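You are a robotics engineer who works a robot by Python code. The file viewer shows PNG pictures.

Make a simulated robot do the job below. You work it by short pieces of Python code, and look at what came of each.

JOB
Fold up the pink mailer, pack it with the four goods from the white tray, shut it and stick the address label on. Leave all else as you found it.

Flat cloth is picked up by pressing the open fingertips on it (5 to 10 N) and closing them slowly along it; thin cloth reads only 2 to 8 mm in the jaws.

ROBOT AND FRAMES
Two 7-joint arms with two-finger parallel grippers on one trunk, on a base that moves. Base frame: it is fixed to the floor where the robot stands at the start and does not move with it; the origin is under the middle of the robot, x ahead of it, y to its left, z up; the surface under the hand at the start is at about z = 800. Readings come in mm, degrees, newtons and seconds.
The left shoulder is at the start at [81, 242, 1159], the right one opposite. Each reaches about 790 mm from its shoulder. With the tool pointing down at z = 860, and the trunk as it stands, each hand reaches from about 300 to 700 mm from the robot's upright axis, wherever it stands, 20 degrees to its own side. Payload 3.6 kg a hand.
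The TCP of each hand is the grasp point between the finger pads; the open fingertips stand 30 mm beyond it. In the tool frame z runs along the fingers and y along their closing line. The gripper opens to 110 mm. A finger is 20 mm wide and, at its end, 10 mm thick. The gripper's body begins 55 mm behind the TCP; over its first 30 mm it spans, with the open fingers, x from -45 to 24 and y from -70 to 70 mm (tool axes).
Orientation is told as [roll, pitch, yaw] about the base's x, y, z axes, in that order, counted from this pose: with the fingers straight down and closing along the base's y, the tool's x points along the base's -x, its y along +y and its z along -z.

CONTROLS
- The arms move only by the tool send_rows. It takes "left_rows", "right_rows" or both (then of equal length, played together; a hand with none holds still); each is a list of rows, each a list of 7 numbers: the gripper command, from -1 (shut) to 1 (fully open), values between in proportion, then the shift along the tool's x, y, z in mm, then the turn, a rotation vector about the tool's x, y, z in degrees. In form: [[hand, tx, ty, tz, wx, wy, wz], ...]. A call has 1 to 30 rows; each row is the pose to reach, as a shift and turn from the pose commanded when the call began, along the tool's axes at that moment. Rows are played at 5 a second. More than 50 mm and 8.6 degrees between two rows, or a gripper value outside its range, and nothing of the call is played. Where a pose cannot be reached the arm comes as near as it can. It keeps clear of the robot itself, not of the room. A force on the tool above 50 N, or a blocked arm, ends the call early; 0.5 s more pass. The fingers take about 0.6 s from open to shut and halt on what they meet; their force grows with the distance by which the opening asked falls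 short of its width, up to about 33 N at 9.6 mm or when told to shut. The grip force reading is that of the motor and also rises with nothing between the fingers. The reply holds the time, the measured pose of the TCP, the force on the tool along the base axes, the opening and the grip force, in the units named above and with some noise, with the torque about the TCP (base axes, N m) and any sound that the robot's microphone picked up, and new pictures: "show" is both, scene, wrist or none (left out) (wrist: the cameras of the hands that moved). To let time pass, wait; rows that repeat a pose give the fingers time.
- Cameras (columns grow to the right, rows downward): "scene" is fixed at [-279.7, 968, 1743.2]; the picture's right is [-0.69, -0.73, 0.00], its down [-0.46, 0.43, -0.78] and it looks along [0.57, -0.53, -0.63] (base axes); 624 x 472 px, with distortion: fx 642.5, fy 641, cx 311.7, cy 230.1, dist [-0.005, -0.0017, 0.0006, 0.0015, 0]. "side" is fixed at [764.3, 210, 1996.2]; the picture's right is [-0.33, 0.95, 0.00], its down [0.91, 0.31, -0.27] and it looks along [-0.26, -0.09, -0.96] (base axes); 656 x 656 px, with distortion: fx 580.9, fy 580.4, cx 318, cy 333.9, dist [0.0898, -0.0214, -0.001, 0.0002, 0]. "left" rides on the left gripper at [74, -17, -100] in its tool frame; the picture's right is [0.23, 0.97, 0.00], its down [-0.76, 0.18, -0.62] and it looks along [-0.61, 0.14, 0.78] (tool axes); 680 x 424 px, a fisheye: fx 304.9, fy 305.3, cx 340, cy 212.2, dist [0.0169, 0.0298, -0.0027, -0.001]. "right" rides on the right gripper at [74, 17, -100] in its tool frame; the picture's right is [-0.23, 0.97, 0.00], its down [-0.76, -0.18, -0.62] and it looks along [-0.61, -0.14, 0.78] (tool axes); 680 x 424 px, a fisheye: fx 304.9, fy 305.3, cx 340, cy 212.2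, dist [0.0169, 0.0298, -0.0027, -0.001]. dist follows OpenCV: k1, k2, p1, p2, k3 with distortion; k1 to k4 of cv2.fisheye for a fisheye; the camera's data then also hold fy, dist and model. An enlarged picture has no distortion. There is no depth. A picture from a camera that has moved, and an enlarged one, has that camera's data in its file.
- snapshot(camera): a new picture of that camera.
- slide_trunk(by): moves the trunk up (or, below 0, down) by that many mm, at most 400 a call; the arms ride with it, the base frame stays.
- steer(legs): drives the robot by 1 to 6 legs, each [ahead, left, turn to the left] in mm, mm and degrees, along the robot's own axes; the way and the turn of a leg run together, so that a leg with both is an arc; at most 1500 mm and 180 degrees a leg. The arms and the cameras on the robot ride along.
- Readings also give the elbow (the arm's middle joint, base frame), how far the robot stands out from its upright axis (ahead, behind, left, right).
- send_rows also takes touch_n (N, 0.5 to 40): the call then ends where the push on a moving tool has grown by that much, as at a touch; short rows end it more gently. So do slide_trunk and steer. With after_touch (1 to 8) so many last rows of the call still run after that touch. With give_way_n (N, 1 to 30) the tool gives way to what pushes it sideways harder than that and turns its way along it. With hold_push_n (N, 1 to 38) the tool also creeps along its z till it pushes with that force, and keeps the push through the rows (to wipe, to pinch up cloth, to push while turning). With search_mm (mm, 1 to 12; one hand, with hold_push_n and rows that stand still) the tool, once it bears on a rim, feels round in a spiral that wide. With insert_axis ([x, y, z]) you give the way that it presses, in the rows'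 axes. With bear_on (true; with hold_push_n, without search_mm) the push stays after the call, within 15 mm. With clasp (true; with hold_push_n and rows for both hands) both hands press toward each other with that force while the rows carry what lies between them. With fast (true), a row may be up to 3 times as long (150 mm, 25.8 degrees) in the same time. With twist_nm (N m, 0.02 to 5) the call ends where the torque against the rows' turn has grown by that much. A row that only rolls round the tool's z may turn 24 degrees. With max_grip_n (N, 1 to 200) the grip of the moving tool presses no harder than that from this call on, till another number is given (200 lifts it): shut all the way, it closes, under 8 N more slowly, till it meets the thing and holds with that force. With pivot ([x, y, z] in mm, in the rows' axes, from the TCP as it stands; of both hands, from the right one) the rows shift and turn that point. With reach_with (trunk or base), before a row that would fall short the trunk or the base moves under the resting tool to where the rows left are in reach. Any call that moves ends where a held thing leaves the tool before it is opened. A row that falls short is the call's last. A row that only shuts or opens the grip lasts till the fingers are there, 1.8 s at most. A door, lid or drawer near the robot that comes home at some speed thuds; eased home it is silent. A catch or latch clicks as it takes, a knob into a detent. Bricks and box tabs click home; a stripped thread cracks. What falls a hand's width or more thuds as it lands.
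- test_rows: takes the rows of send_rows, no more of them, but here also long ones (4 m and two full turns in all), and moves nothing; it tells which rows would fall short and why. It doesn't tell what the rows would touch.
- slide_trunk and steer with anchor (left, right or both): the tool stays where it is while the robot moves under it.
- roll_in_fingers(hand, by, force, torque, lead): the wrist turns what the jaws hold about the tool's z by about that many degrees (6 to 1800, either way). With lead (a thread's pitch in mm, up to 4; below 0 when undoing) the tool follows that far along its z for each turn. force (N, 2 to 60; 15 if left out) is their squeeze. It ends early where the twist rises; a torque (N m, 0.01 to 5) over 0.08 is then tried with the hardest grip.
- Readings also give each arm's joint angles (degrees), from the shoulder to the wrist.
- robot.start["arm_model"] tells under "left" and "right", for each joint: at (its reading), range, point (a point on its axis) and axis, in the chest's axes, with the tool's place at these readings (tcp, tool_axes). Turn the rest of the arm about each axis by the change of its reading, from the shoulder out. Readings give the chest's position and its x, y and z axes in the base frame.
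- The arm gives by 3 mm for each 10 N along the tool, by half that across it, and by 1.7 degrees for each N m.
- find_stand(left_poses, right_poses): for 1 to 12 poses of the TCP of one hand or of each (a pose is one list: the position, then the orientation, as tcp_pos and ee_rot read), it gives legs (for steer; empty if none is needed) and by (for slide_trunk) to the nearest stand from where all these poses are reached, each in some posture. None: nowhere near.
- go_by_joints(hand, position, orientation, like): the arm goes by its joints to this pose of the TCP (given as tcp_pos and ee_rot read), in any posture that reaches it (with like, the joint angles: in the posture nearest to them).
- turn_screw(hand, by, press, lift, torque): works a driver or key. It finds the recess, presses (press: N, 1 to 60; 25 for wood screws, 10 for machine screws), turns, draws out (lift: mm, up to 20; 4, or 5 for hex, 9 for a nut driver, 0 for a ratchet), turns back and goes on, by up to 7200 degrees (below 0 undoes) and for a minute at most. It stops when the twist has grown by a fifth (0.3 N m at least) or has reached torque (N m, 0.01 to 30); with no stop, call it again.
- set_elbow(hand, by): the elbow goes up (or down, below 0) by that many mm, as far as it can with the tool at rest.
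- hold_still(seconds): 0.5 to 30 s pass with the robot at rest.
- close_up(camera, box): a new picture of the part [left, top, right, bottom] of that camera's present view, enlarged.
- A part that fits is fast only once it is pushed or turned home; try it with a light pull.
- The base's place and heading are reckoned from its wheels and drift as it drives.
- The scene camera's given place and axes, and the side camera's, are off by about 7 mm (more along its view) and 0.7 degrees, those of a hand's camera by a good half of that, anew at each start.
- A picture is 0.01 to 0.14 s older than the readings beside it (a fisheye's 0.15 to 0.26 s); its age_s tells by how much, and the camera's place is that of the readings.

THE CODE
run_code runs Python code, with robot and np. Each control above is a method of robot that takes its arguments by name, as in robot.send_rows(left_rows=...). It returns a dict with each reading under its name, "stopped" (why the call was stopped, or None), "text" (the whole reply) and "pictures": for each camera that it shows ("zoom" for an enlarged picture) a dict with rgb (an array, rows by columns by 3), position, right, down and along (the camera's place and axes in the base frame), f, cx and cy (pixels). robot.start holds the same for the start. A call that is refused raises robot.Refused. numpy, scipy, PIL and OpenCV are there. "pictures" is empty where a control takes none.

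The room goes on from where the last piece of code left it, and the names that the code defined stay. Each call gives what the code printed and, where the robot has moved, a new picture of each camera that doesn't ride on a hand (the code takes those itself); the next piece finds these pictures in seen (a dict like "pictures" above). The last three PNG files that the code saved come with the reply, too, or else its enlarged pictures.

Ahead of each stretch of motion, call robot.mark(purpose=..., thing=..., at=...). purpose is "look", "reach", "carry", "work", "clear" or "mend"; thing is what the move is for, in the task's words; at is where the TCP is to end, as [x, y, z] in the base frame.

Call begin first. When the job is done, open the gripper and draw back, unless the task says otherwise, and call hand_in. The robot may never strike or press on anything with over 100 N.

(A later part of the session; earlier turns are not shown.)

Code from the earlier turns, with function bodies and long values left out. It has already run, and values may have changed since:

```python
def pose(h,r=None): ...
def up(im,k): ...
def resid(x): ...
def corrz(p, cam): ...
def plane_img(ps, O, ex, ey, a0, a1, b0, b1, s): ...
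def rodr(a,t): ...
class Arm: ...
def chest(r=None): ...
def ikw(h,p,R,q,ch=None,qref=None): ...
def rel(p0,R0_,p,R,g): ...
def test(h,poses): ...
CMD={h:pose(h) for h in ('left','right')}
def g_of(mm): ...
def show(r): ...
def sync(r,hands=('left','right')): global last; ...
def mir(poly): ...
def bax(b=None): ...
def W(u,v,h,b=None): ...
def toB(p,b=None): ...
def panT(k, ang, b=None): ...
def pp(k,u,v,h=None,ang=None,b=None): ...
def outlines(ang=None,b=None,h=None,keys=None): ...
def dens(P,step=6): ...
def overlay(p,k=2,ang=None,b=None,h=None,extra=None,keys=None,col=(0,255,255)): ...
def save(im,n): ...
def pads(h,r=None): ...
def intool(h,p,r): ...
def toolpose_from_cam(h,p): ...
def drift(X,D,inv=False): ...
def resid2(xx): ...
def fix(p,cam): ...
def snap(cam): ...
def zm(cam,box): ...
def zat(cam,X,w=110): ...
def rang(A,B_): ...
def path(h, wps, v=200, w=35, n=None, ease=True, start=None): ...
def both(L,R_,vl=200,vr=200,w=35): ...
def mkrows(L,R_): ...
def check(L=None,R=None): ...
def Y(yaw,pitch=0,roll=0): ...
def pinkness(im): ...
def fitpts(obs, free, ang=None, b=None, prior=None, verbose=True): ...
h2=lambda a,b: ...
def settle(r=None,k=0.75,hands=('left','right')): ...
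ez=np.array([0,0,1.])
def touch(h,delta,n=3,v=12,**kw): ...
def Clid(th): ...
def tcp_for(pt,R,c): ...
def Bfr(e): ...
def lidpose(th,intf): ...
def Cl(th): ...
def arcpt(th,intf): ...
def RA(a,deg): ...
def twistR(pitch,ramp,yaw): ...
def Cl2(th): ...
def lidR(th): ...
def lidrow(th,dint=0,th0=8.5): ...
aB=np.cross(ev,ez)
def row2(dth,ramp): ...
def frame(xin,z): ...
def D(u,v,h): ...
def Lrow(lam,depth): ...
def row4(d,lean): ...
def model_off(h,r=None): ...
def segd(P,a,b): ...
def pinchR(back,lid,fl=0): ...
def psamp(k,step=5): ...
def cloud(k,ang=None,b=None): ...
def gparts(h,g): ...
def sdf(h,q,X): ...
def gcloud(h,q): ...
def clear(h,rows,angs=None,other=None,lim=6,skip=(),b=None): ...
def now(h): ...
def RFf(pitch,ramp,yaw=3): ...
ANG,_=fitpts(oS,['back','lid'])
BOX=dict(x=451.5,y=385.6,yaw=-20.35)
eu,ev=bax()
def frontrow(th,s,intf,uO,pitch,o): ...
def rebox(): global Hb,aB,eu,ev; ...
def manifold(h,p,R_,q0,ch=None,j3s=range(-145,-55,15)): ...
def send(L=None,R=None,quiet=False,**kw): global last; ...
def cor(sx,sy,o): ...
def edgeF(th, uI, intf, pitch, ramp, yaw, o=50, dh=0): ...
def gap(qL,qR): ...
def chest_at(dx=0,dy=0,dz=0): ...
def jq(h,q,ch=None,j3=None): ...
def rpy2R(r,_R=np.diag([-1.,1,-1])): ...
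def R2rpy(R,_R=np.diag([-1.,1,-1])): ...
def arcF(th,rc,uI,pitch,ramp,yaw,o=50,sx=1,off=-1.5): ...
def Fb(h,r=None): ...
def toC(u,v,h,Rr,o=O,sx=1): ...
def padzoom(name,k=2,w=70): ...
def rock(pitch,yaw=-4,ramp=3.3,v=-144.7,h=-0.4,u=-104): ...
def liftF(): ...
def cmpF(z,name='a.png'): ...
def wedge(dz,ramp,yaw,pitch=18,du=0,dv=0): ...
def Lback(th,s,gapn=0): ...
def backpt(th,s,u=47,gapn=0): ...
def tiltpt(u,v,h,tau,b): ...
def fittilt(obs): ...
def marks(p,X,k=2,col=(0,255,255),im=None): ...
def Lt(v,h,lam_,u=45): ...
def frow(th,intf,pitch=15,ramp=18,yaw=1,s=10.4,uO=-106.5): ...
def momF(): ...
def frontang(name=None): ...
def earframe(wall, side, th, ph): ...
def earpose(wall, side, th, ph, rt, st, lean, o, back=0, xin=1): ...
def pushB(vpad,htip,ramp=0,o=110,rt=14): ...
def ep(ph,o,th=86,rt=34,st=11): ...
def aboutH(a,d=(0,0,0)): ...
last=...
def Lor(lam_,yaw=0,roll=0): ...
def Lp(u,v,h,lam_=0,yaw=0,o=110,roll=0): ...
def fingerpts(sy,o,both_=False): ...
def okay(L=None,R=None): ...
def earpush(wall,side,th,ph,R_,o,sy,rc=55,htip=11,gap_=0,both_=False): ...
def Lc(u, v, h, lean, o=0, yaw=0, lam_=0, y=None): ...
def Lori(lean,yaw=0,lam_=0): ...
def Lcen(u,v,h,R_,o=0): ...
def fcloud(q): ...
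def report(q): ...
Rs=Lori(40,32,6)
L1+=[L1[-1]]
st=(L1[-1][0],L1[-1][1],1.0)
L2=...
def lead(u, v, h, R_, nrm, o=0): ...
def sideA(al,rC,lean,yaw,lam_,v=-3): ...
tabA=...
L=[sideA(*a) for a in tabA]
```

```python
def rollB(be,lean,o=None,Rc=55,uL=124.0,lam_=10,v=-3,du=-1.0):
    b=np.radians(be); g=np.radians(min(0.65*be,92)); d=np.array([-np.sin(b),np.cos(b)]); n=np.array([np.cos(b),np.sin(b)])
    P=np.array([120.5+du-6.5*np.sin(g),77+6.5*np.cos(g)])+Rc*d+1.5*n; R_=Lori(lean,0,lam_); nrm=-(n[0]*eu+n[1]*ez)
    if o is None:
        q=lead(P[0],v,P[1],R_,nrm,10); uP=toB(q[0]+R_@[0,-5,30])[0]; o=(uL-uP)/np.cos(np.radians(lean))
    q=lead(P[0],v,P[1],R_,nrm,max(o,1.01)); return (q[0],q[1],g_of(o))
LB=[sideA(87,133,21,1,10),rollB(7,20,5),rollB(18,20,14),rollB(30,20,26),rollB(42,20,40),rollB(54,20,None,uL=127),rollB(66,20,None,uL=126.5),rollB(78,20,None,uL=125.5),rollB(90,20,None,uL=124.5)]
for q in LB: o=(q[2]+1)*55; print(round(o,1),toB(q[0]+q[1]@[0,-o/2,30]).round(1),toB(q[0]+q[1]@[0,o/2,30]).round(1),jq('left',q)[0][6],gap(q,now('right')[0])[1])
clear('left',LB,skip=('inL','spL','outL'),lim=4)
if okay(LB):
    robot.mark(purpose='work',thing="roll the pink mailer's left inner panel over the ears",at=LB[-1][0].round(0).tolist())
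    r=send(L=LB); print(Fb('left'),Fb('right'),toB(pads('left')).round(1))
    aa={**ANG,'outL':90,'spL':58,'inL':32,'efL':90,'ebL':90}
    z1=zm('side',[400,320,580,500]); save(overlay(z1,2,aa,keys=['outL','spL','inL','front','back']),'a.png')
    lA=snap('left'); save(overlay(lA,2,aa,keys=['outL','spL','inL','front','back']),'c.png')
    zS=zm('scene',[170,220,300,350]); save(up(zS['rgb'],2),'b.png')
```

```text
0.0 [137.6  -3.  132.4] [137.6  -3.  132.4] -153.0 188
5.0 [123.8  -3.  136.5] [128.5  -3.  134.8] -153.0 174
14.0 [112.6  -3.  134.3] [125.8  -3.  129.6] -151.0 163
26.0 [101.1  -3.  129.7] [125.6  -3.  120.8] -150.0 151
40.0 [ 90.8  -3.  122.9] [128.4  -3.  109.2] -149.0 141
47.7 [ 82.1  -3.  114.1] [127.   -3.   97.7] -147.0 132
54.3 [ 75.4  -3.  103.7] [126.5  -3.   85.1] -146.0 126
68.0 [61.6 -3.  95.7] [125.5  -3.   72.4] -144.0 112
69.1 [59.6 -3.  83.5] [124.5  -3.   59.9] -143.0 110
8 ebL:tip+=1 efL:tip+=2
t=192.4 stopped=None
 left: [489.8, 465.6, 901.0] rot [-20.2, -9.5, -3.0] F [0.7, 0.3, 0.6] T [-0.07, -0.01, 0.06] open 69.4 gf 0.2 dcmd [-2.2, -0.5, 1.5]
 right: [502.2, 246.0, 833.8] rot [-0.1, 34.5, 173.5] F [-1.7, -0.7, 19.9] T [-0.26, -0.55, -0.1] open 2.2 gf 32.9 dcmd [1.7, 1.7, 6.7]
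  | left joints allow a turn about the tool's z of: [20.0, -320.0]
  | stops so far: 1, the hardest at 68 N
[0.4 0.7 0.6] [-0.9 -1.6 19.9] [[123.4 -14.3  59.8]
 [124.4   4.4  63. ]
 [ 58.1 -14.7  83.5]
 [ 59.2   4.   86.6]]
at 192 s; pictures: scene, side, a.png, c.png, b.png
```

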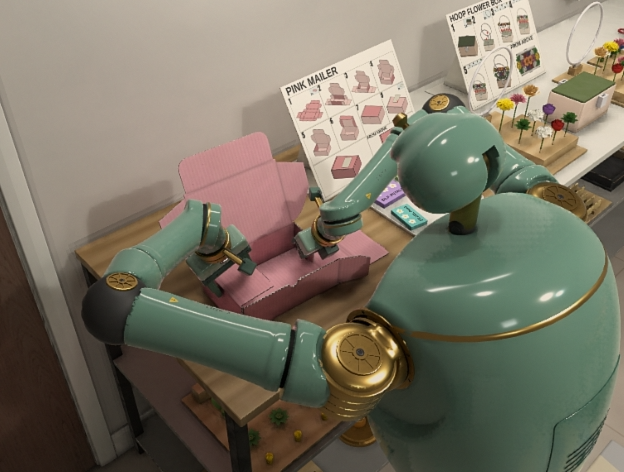

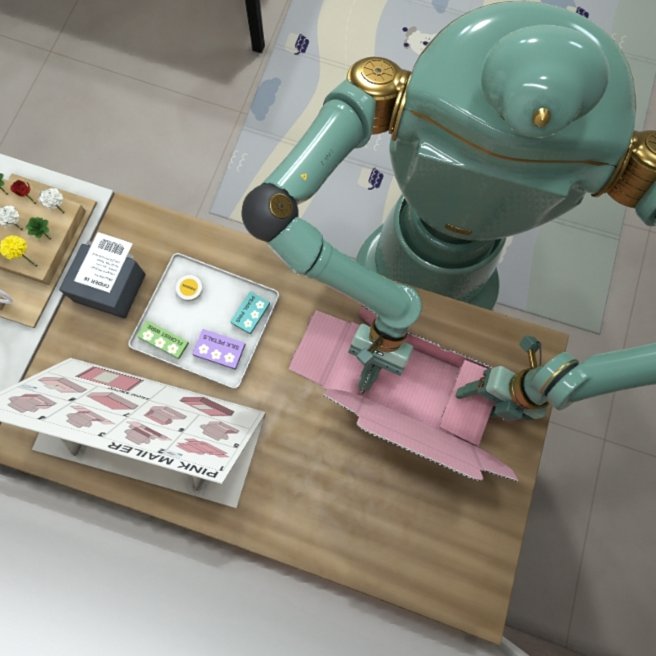

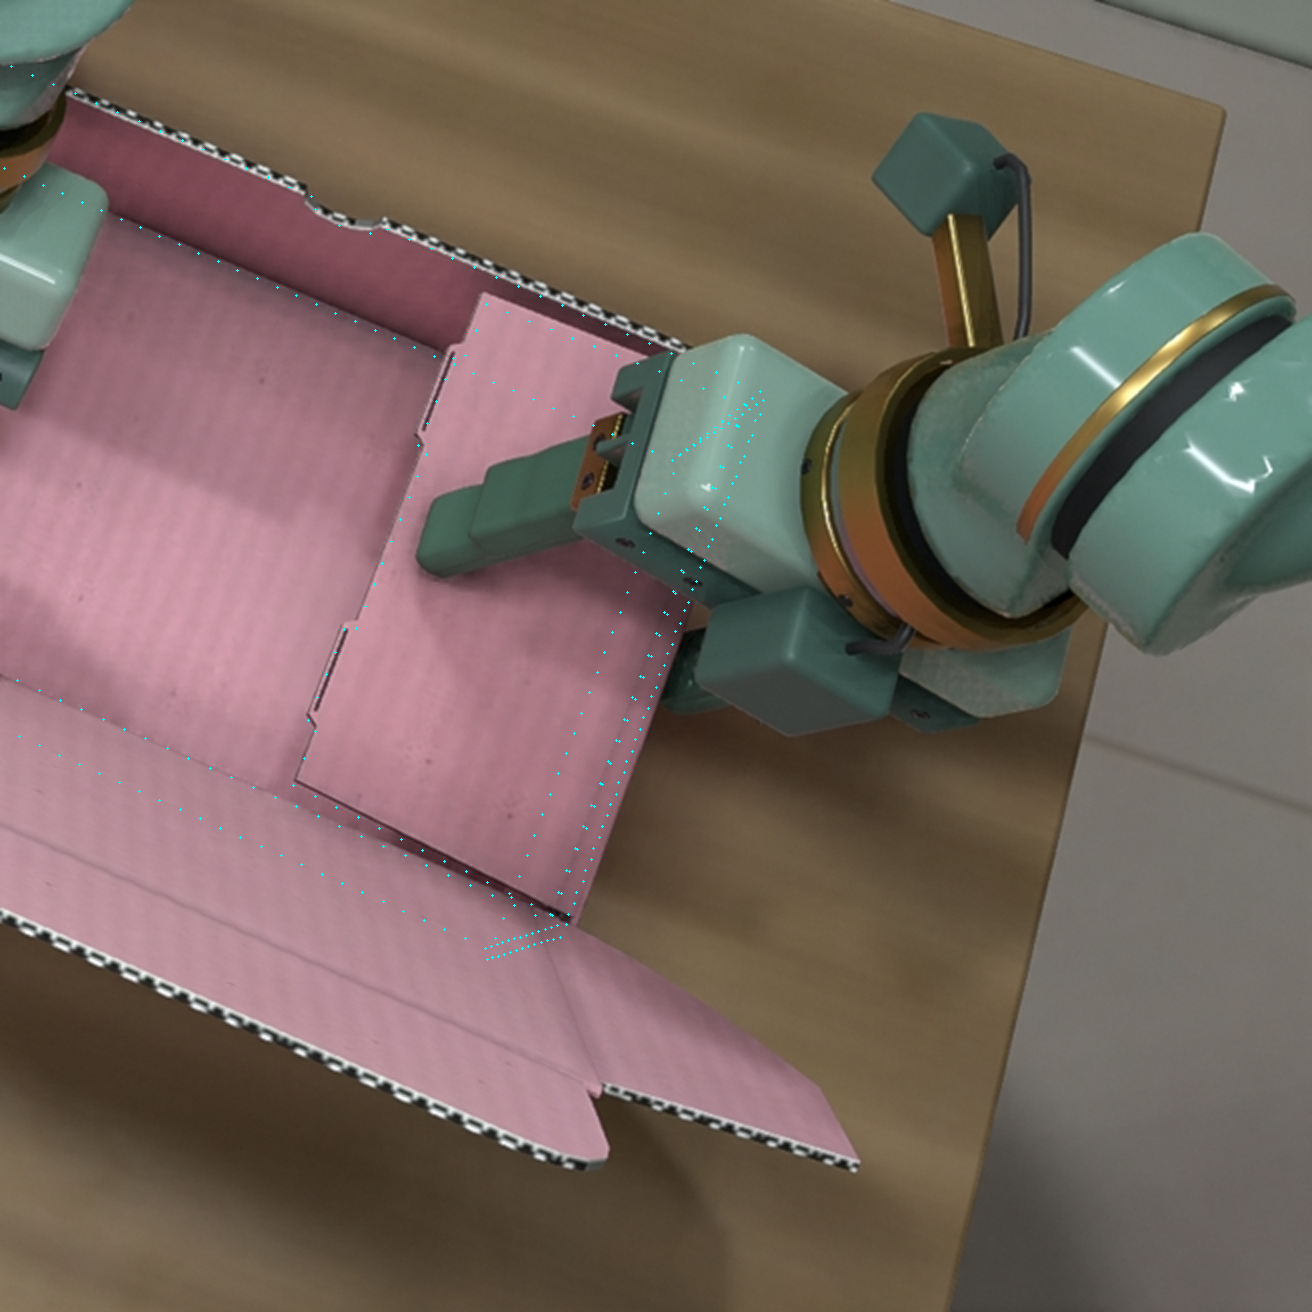

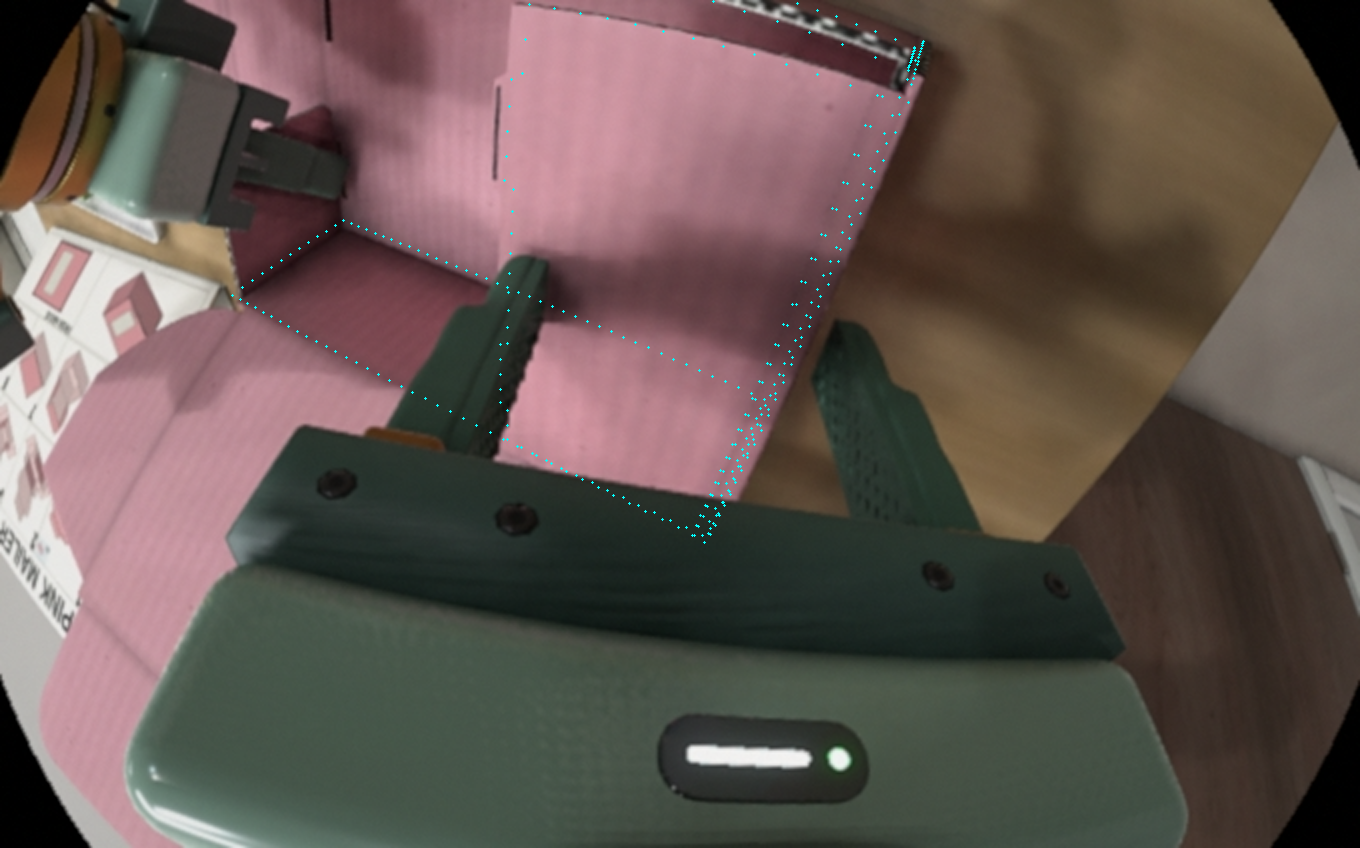

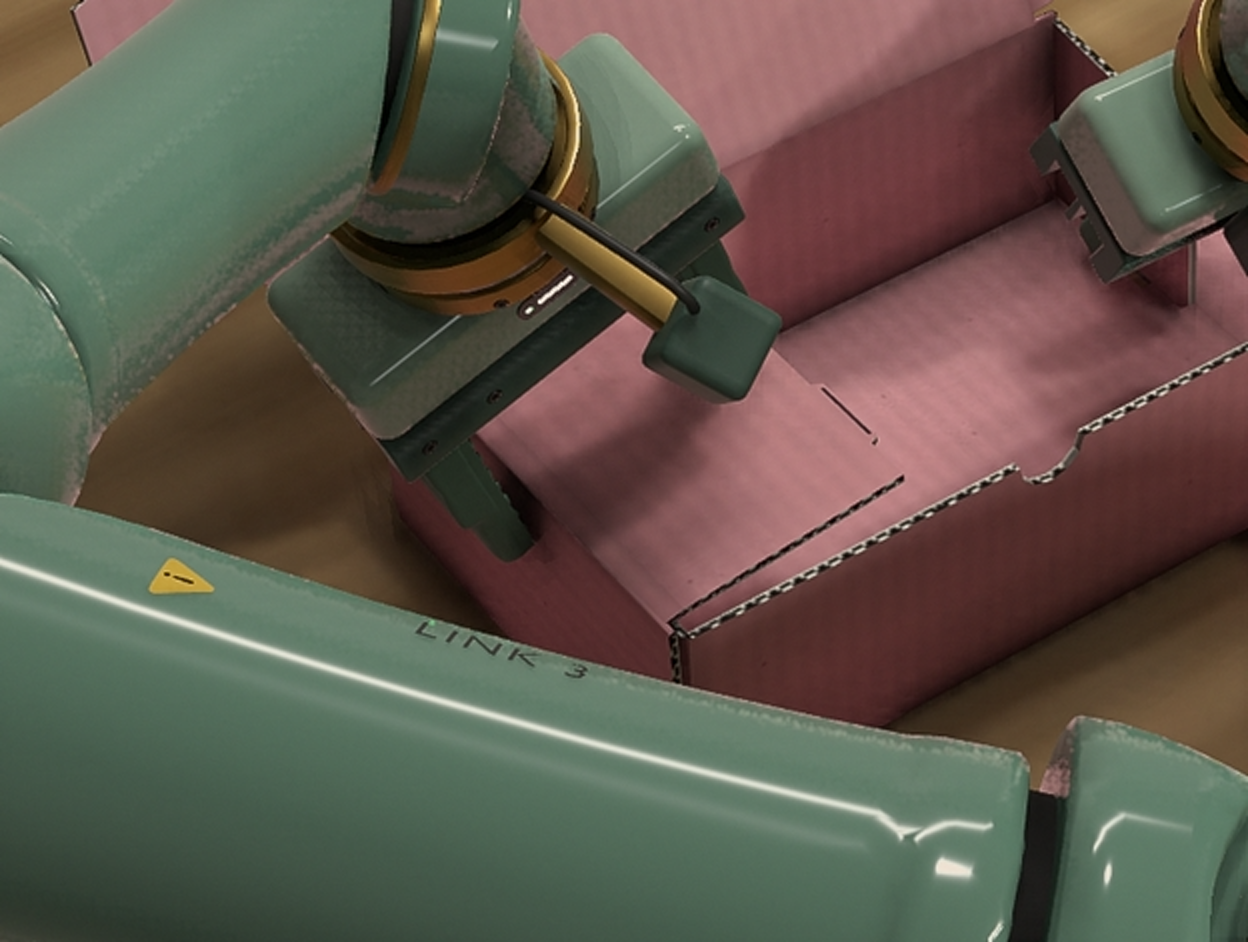

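```python
import inspect
ANG.update(outL=90,spL=58,inL=32)
p1=zm('side',[400,320,580,500]); p2=zm('scene',[130,110,390,380]); p3=snap('left')
save(overlay(p1,1),'a.png'); save(up(p2['rgb'],1),'b.png'); save(up(p3['rgb'],2),'c.png')
for be,ln in [(90,20),(100,20),(110,20),(122,16),(135,12),(148,8),(160,5),(168,2),(175,0)]:
    q=rollB(be,ln,None,Rc=54,uL=123.5); o=(q[2]+1)*55
    print(be,ln,toB(q[0]).round(1),round(o,1),'Rtip',toB(q[0]+q[1]@[0,-o/2,30]).round(1),'Ltip',toB(q[0]+q[1]@[0,o/2,30]).round(1), jq('left',q))
```

```text
90 20 [102.1  -8.2  99.8] 67.0 Rtip [60.6 -3.  83.5] Ltip [123.5  -3.   60.6] (array([ 121.,   40., -114.,  105.,  -93.,   62., -143.]), np.float64(0.0))
100 20 [102.2  -8.2  89.8] 66.8 Rtip [60.8 -3.  73.5] Ltip [123.5  -3.   50.6] (array([ 120.,   40., -114.,  105.,  -94.,   61., -142.]), np.float64(0.0))
110 20 [103.2  -8.2  80.3] 64.7 Rtip [62.7 -3.  63.6] Ltip [123.5  -3.   41.5] (array([ 119.,   41., -114.,  104.,  -95.,   61., -142.]), np.float64(0.0))
122 16 [103.4  -8.2  72.8] 58.8 Rtip [67.  -3.  52.5] Ltip [123.5  -3.   36.3] (array([ 118.,   39., -114.,  104., -100.,   64., -140.]), np.float64(0.0))
135 12 [105.   -8.2  65.5] 50.5 Rtip [74.1 -3.  41.8] Ltip [123.5  -3.   31.3] (array([ 118.,   37., -114.,  104., -104.,   67., -139.]), np.float64(0.0))
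148 8 [107.5  -8.2  59.9] 40.5 Rtip [83.4 -3.  33.5] Ltip [123.5  -3.   27.9] (array([ 117.,   35., -114.,  104., -108.,   71., -138.]), np.float64(0.0))
160 5 [111.   -8.2  56.4] 30.3 Rtip [93.3 -3.  28.3] Ltip [123.5  -3.   25.6] (array([ 117.,   34., -114.,  104., -111.,   74., -138.]), np.float64(0.0))
168 2 [113.   -8.2  55.1] 23.1 Rtip [100.4  -3.   26. ] Ltip [123.5  -3.   25.2] (array([ 117.,   33., -114.,  103., -113.,   77., -138.]), np.float64(0.0))
175 0 [115.2  -8.2  54.4] 16.7 Rtip [106.8  -3.   24.8] Ltip [123.5  -3.   24.8] (array([ 117.,   33., -114.,  103., -115.,   79., -138.]), np.float64(0.0))
at 192 s; pictures: a.png, b.png, c.png
```

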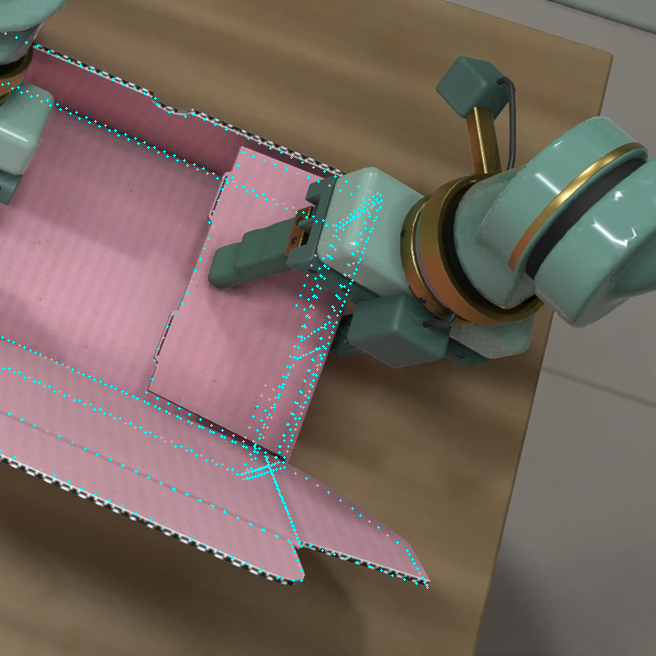

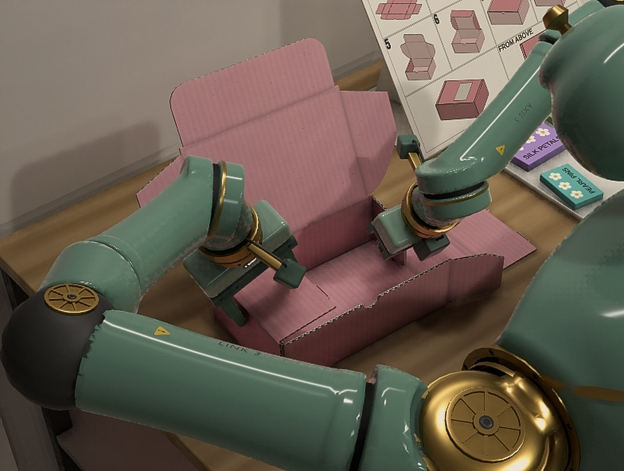

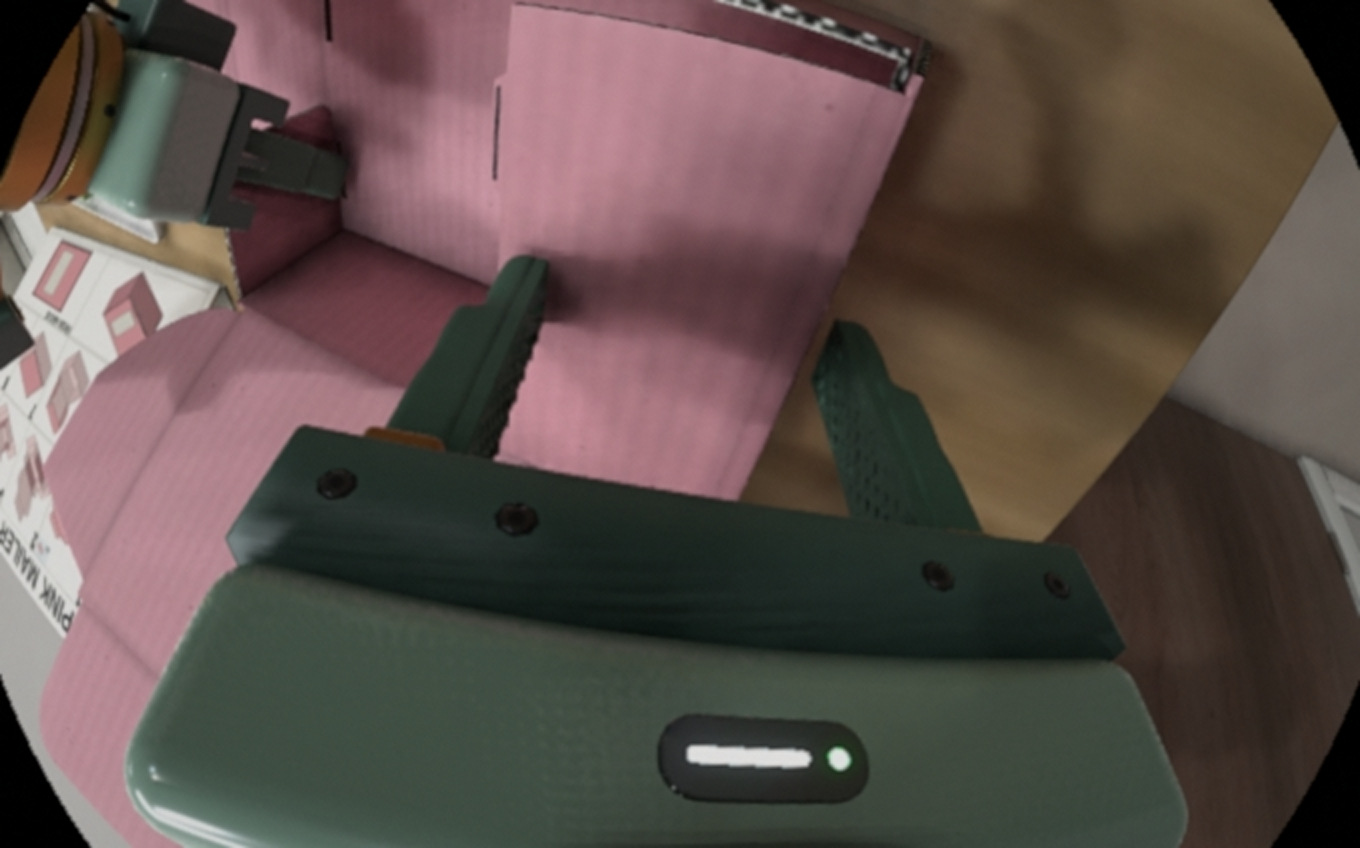

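```python
settle(hands=('left',))
LC=[rollB(be,ln,None,Rc=54,uL=123.5) for be,ln in [(100,20),(110,20),(121,17),(132,13),(143,10),(153,7),(161,4.5),(166,3)]]
print([round((q[2]+1)*55,1) for q in LC])
if okay(LC):
    robot.mark(purpose='work',thing='pink mailer (left inner panel)',at=[float(x) for x in LC[-1][0]])
    r=send(LC)
    print(Fb('left'),Fb('right'))
p1=zm('side',[400,320,580,500]); p3=snap('left')
ANG.update(outL=90,spL=90,inL=76)
save(overlay(p1,1),'a.png'); save(up(p3['rgb'],2),'c.png')
```

```text
[66.8, 64.7, 59.5, 52.6, 44.6, 36.4, 29.4, 25.0]
t=194.3 stopped=None
 left: [494.7, 474.8, 856.7] rot [-3.2, -10.0, -5.7] F [-1.8, -1.8, 7.3] T [-0.15, 0.13, 0.04] open 26.0 gf 3.2 dcmd [1.6, -1.7, 1.4]
 right: [502.2, 245.8, 833.8] rot [-0.1, 34.5, 173.5] F [0.3, -2.0, 18.6] T [-0.33, -0.59, -0.15] open 2.2 gf 32.9 dcmd [1.7, 1.5, 6.7]
  | left joints allow a turn about the tool's z of: [30.0, -340.0]
  | stops so far: 1, the hardest at 68 N
[-2.  -1.6  7.3] [-2.   0.5 18.6]
at 194 s; pictures: scene, side, a.png, c.png
```

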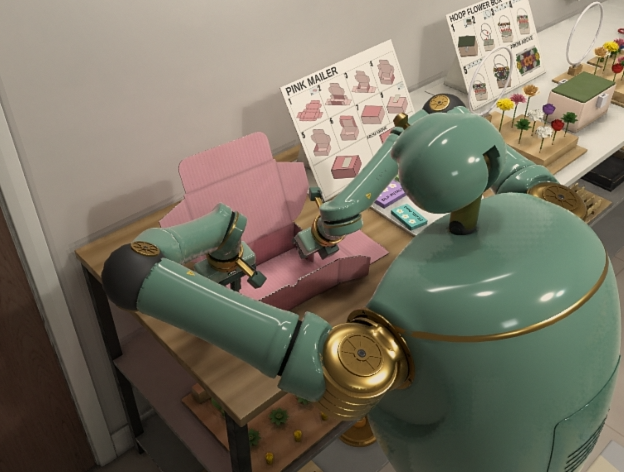

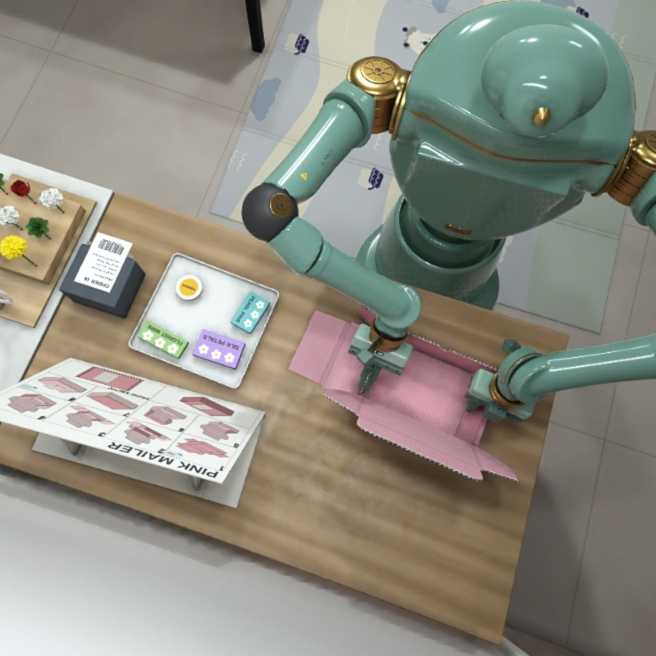

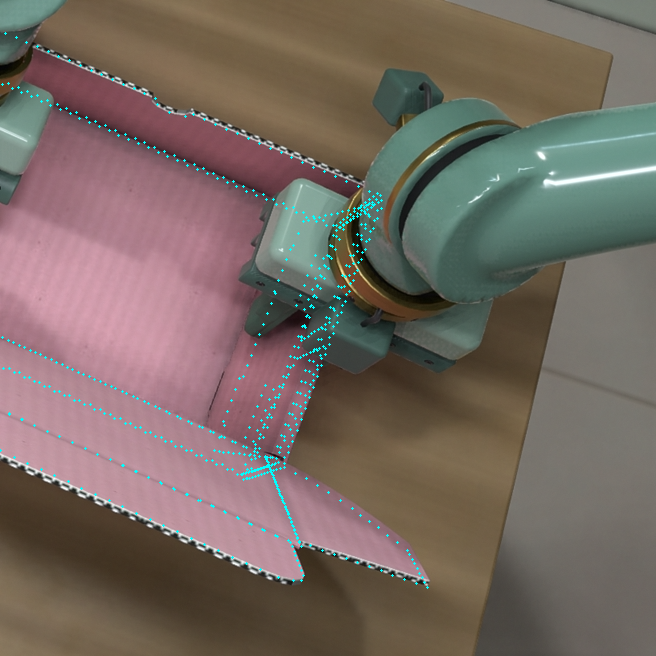

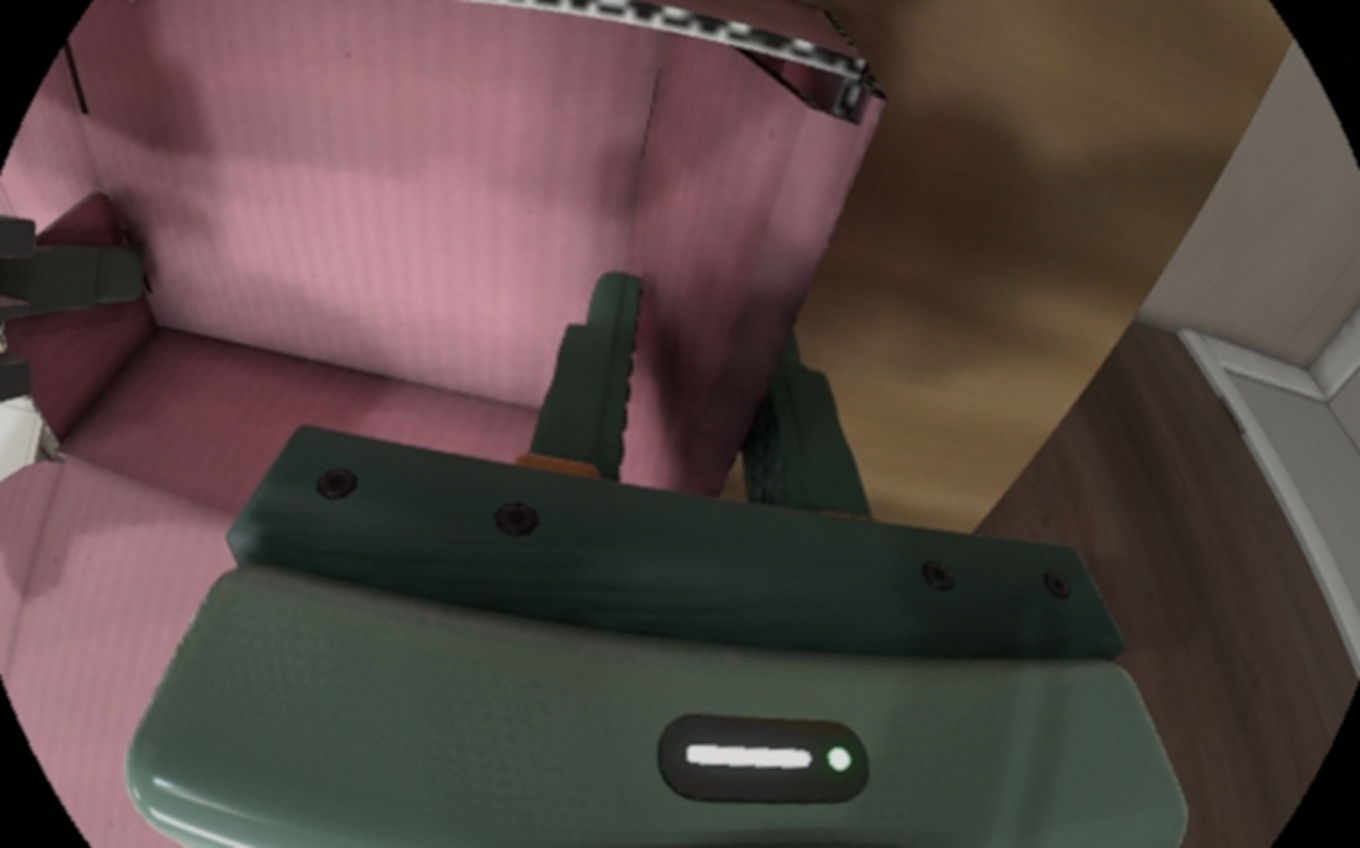

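```python
z1=zm('left',[260,0,460,125]); z2=zm('side',[440,400,510,470]); z3=snap('right')
save(z1['rgb'],'a.png'); save(z2['rgb'],'b.png'); save(up(z3['rgb'],2),'c.png')
print(toB(pose('left',last)[0]))
```

```text
[111.03144285  -6.47567929  56.7       ]
at 194 s; pictures: a.png, b.png, c.png
```

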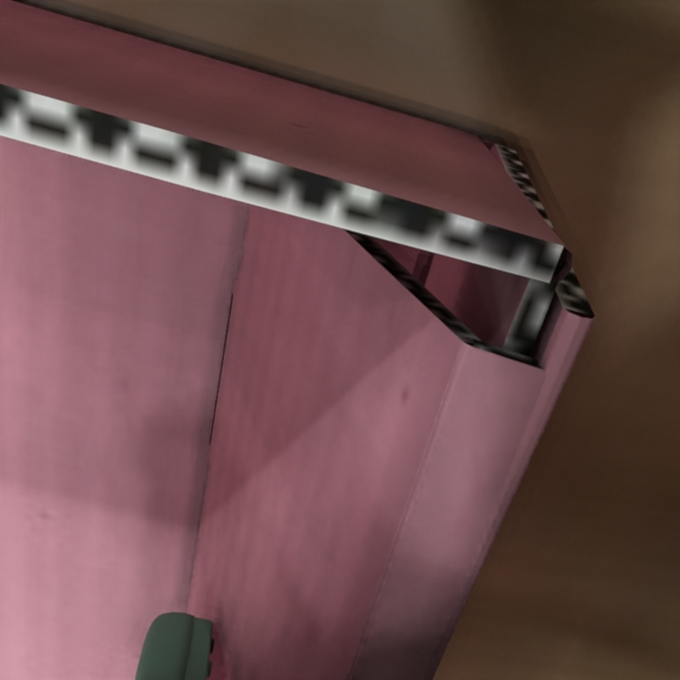

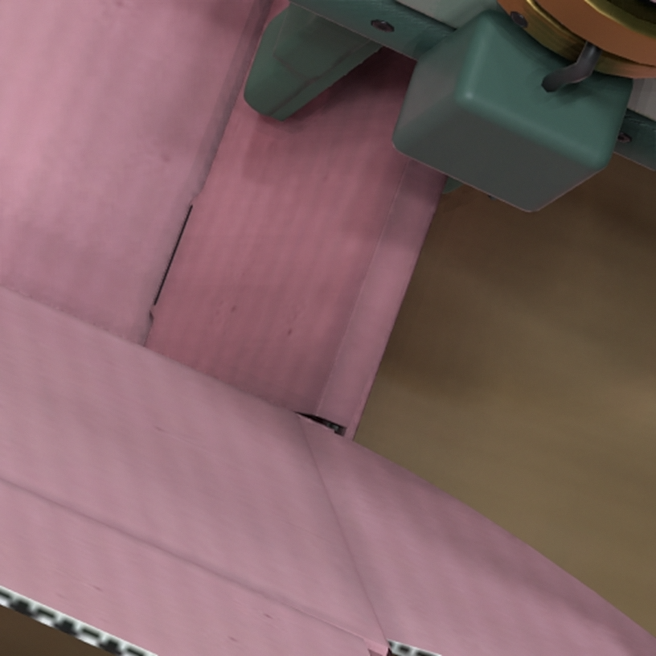

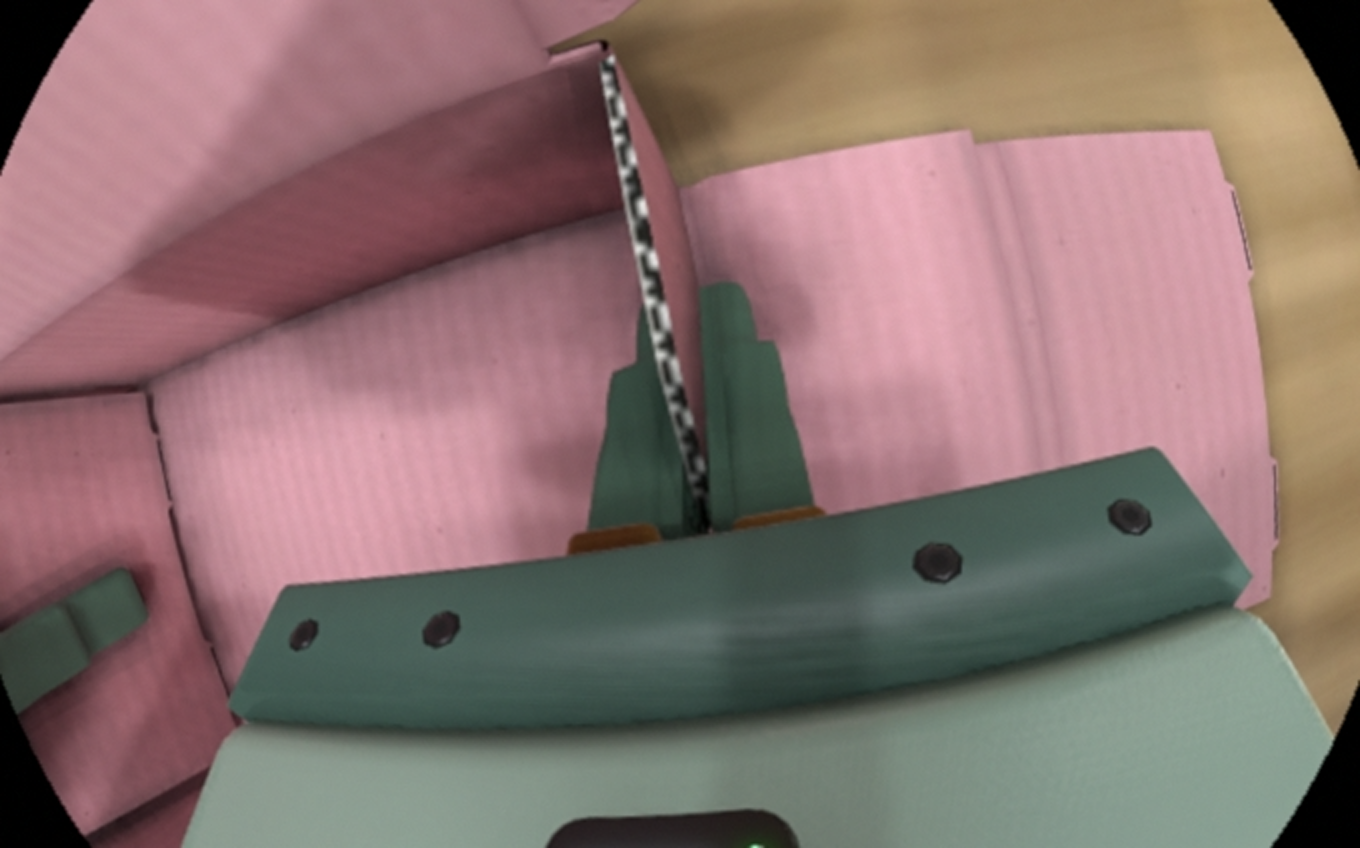

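```python
def sq(o,ln,uo=122.5,h=26.0,v=-3):
    R_=Lori(ln,0,10); p=tcp_for(W(uo-max(o,9.5)/2,v,h),R_,(0,0,30)); return (p,R_,g_of(o))
LS=[sq(21.5,2,123.2,26),sq(18,1.5,123,26),sq(14.5,1,122.6,25.5),sq(11,0.3,122.3,25.3),sq(7.5,0,122,25),sq(7.5,0,122,25),sq(7.5,0,122,25)]
print([toB(q[0]).round(1) for q in LS], toB(CMD['left'][0]).round(1))
if okay(LS):
    robot.mark(purpose='work',thing='pink mailer (left inner panel, tabs into slots)',at=[float(x) for x in LS[-1][0]])
    r=send(LS)
    print(Fb('left'),Fb('right')); print(r['text'][-700:])
z1=zm('left',[260,0,460,125]); z2=zm('side',[440,400,510,470]); z3=snap('right')
save(z1['rgb'],'a.png'); save(z2['rgb'],'b.png'); save(up(z3['rgb'],2),'c.png')
```

```text
[array([113.5,  -8.2,  55.5]), array([114.8,  -8.2,  55.5]), array([115.9,  -8.2,  55. ]), array([117. ,  -8.2,  54.8]), array([117.3,  -8.2,  54.5]), array([117.3,  -8.2,  54.5]), array([117.3,  -8.2,  54.5])] [112.6  -8.2  55.3]
t=195.8 stopped=None
 left: [494.2, 476.2, 857.6] rot [-1.8, -9.5, -5.6] F [0.2, -11.4, 8.2] T [-0.91, 0.44, 0.22] open 22.7 gf 31.1 dcmd [0.6, -5.0, 3.1]
 right: [502.2, 246.0, 833.8] rot [-0.2, 34.5, 173.4] F [-0.1, -0.2, 18.9] T [-0.29, -0.54, -0.19] open 2.2 gf 33.0 dcmd [1.7, 1.7, 6.7]
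  | left_mean force: [-0.83, -11.27, 7.58]
  | right_mean force: [0.7, 0.35, 18.99]
  | left joints allow a turn about the tool's z of: [30.0, -340.0]
  | stops so far: 1, the hardest at 68 N
[-11.3   1.4   8.2] [-0.2 -0.1 18.9]
os: [502.2, 246.0, 833.8]
right_ee_rot: [-0.2, 34.5, 173.4]
right_ft_force: [-0.1, -0.2, 18.9]
right_mean force: [0.7, 0.35, 18.99]
right_still pressing with: 20
right_ft_torque: [-0.29, -0.54, -0.19]
right_opening: 2.2
right_grasp_force: 33.0
right_joint angles: [117.0, 20.7, -121.5, 112.7, -150.7, 81.8, 88.4]
right_elbow: [340.6, 5.3, 1139.5]
left joints allow a turn about the tool's z of: [30.0, -340.0]
trunk travel left (down, up): [-205.0, 558.0]
robot x, y, heading: [-66.5, 334.2, 0.1]
stands out: [598.0, 325.0, 451.0, 399.0]
chest position: [45.3, 333.2, 1090.0]
chest axes: [[0.964, 0.0042, -0.2659], [-0.0041, 1.0, 0.0009], [0.2659, 0.0003, 0.964]]
stops so far: 1, the hardest at 68 N
at 196 s; pictures: scene, side, a.png, b.png, c.png
```

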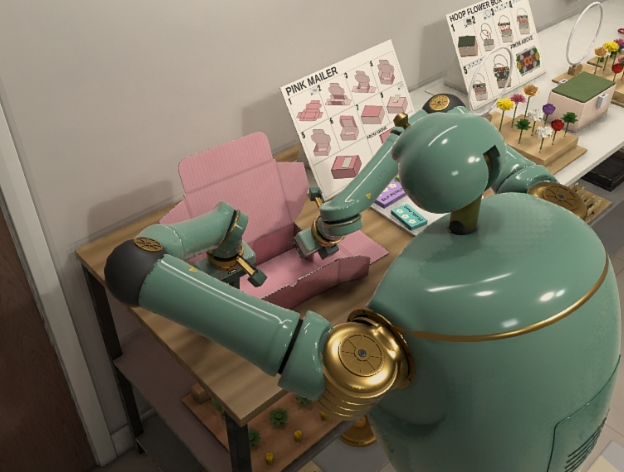

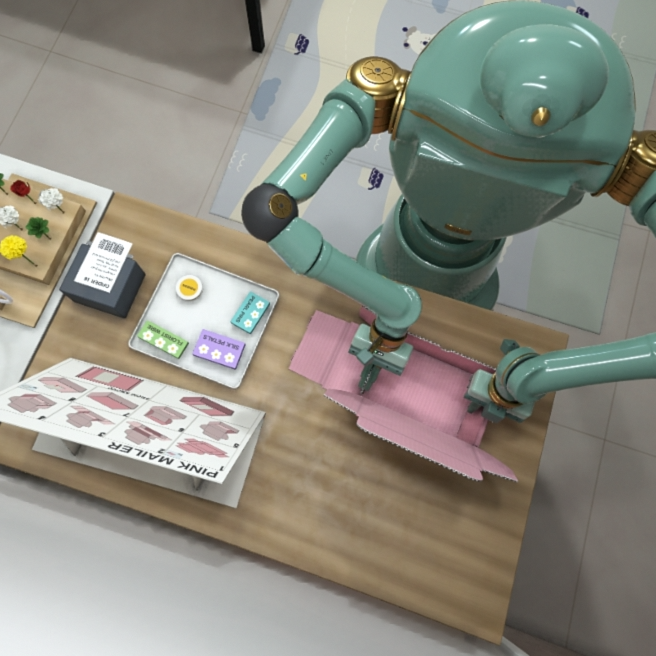

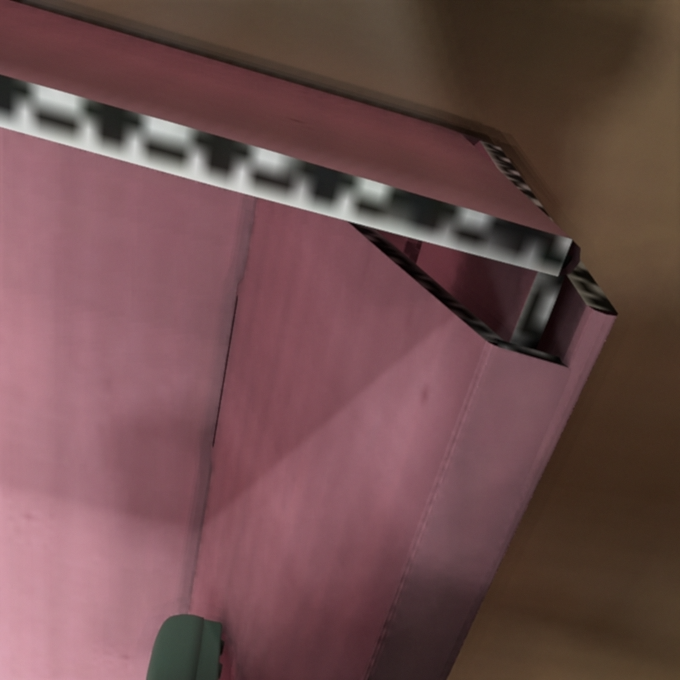

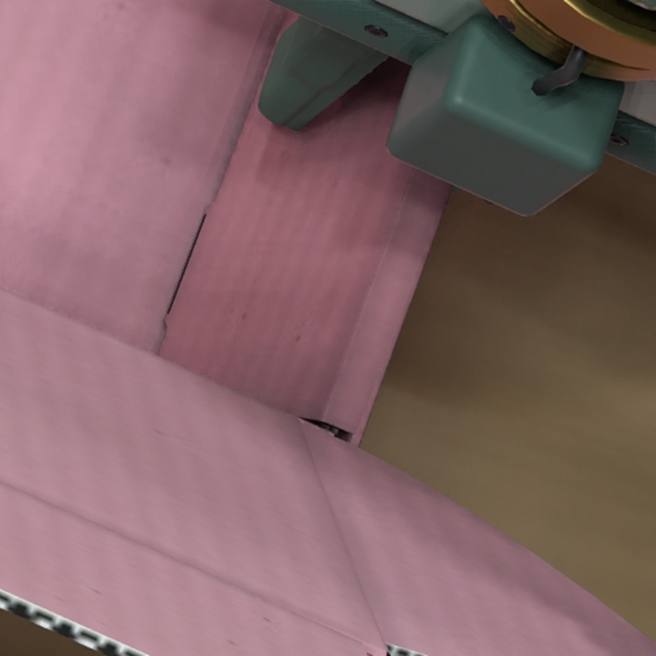

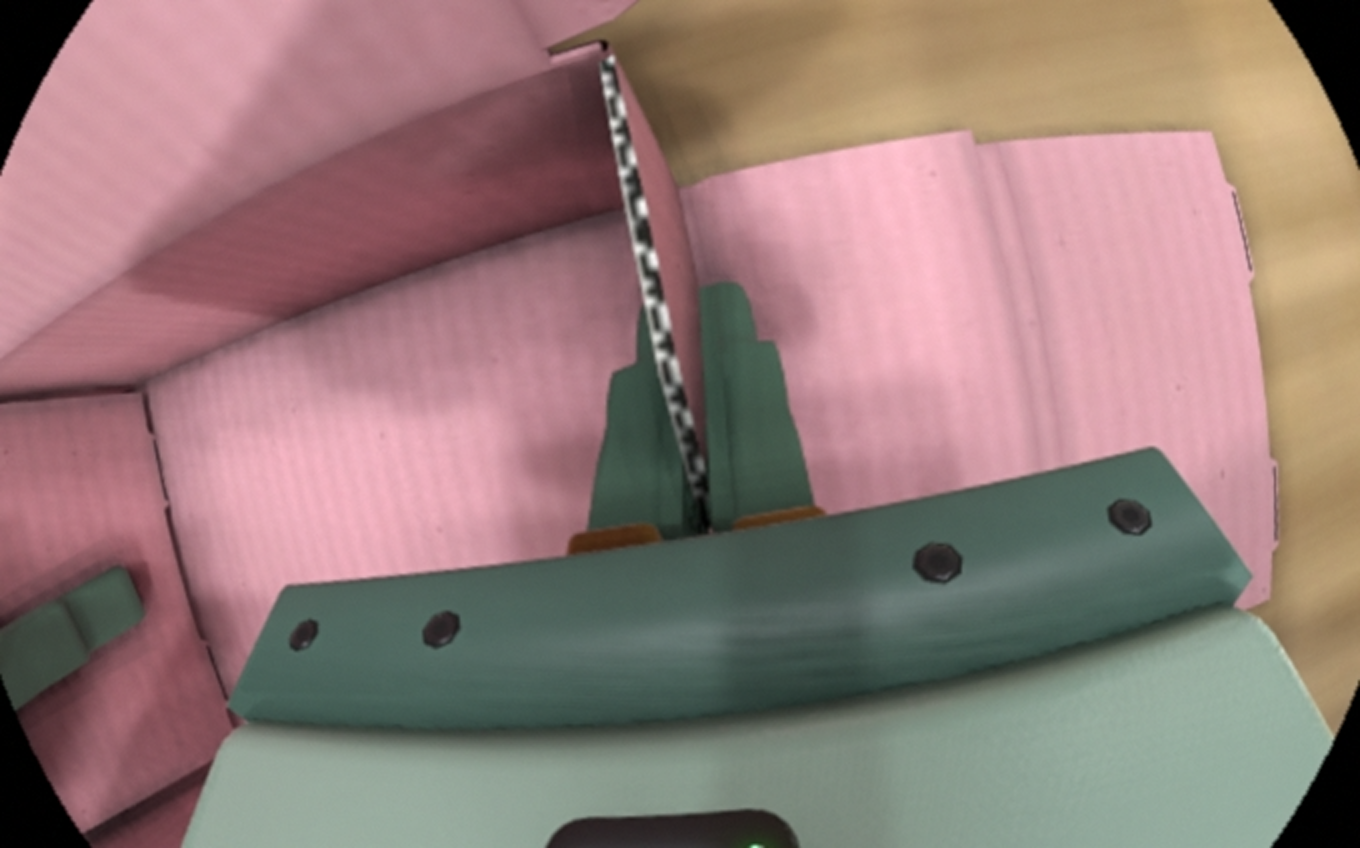

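```python
z4=zm('right',[20,170,160,380]); z5=zm('left',[390,10,460,80]); z6=zm('scene',[235,275,275,305])
ANG.update(outL=89,spL=90,inL=70)
ks=['outL','spL','inL','base','efL','front']
save(overlay(z4,1,keys=ks),'a.png'); save(overlay(z5,1,keys=ks),'b.png'); save(overlay(z2,1,keys=ks),'c.png')
```

```text
at 196 s; pictures: a.png, b.png, c.png
```

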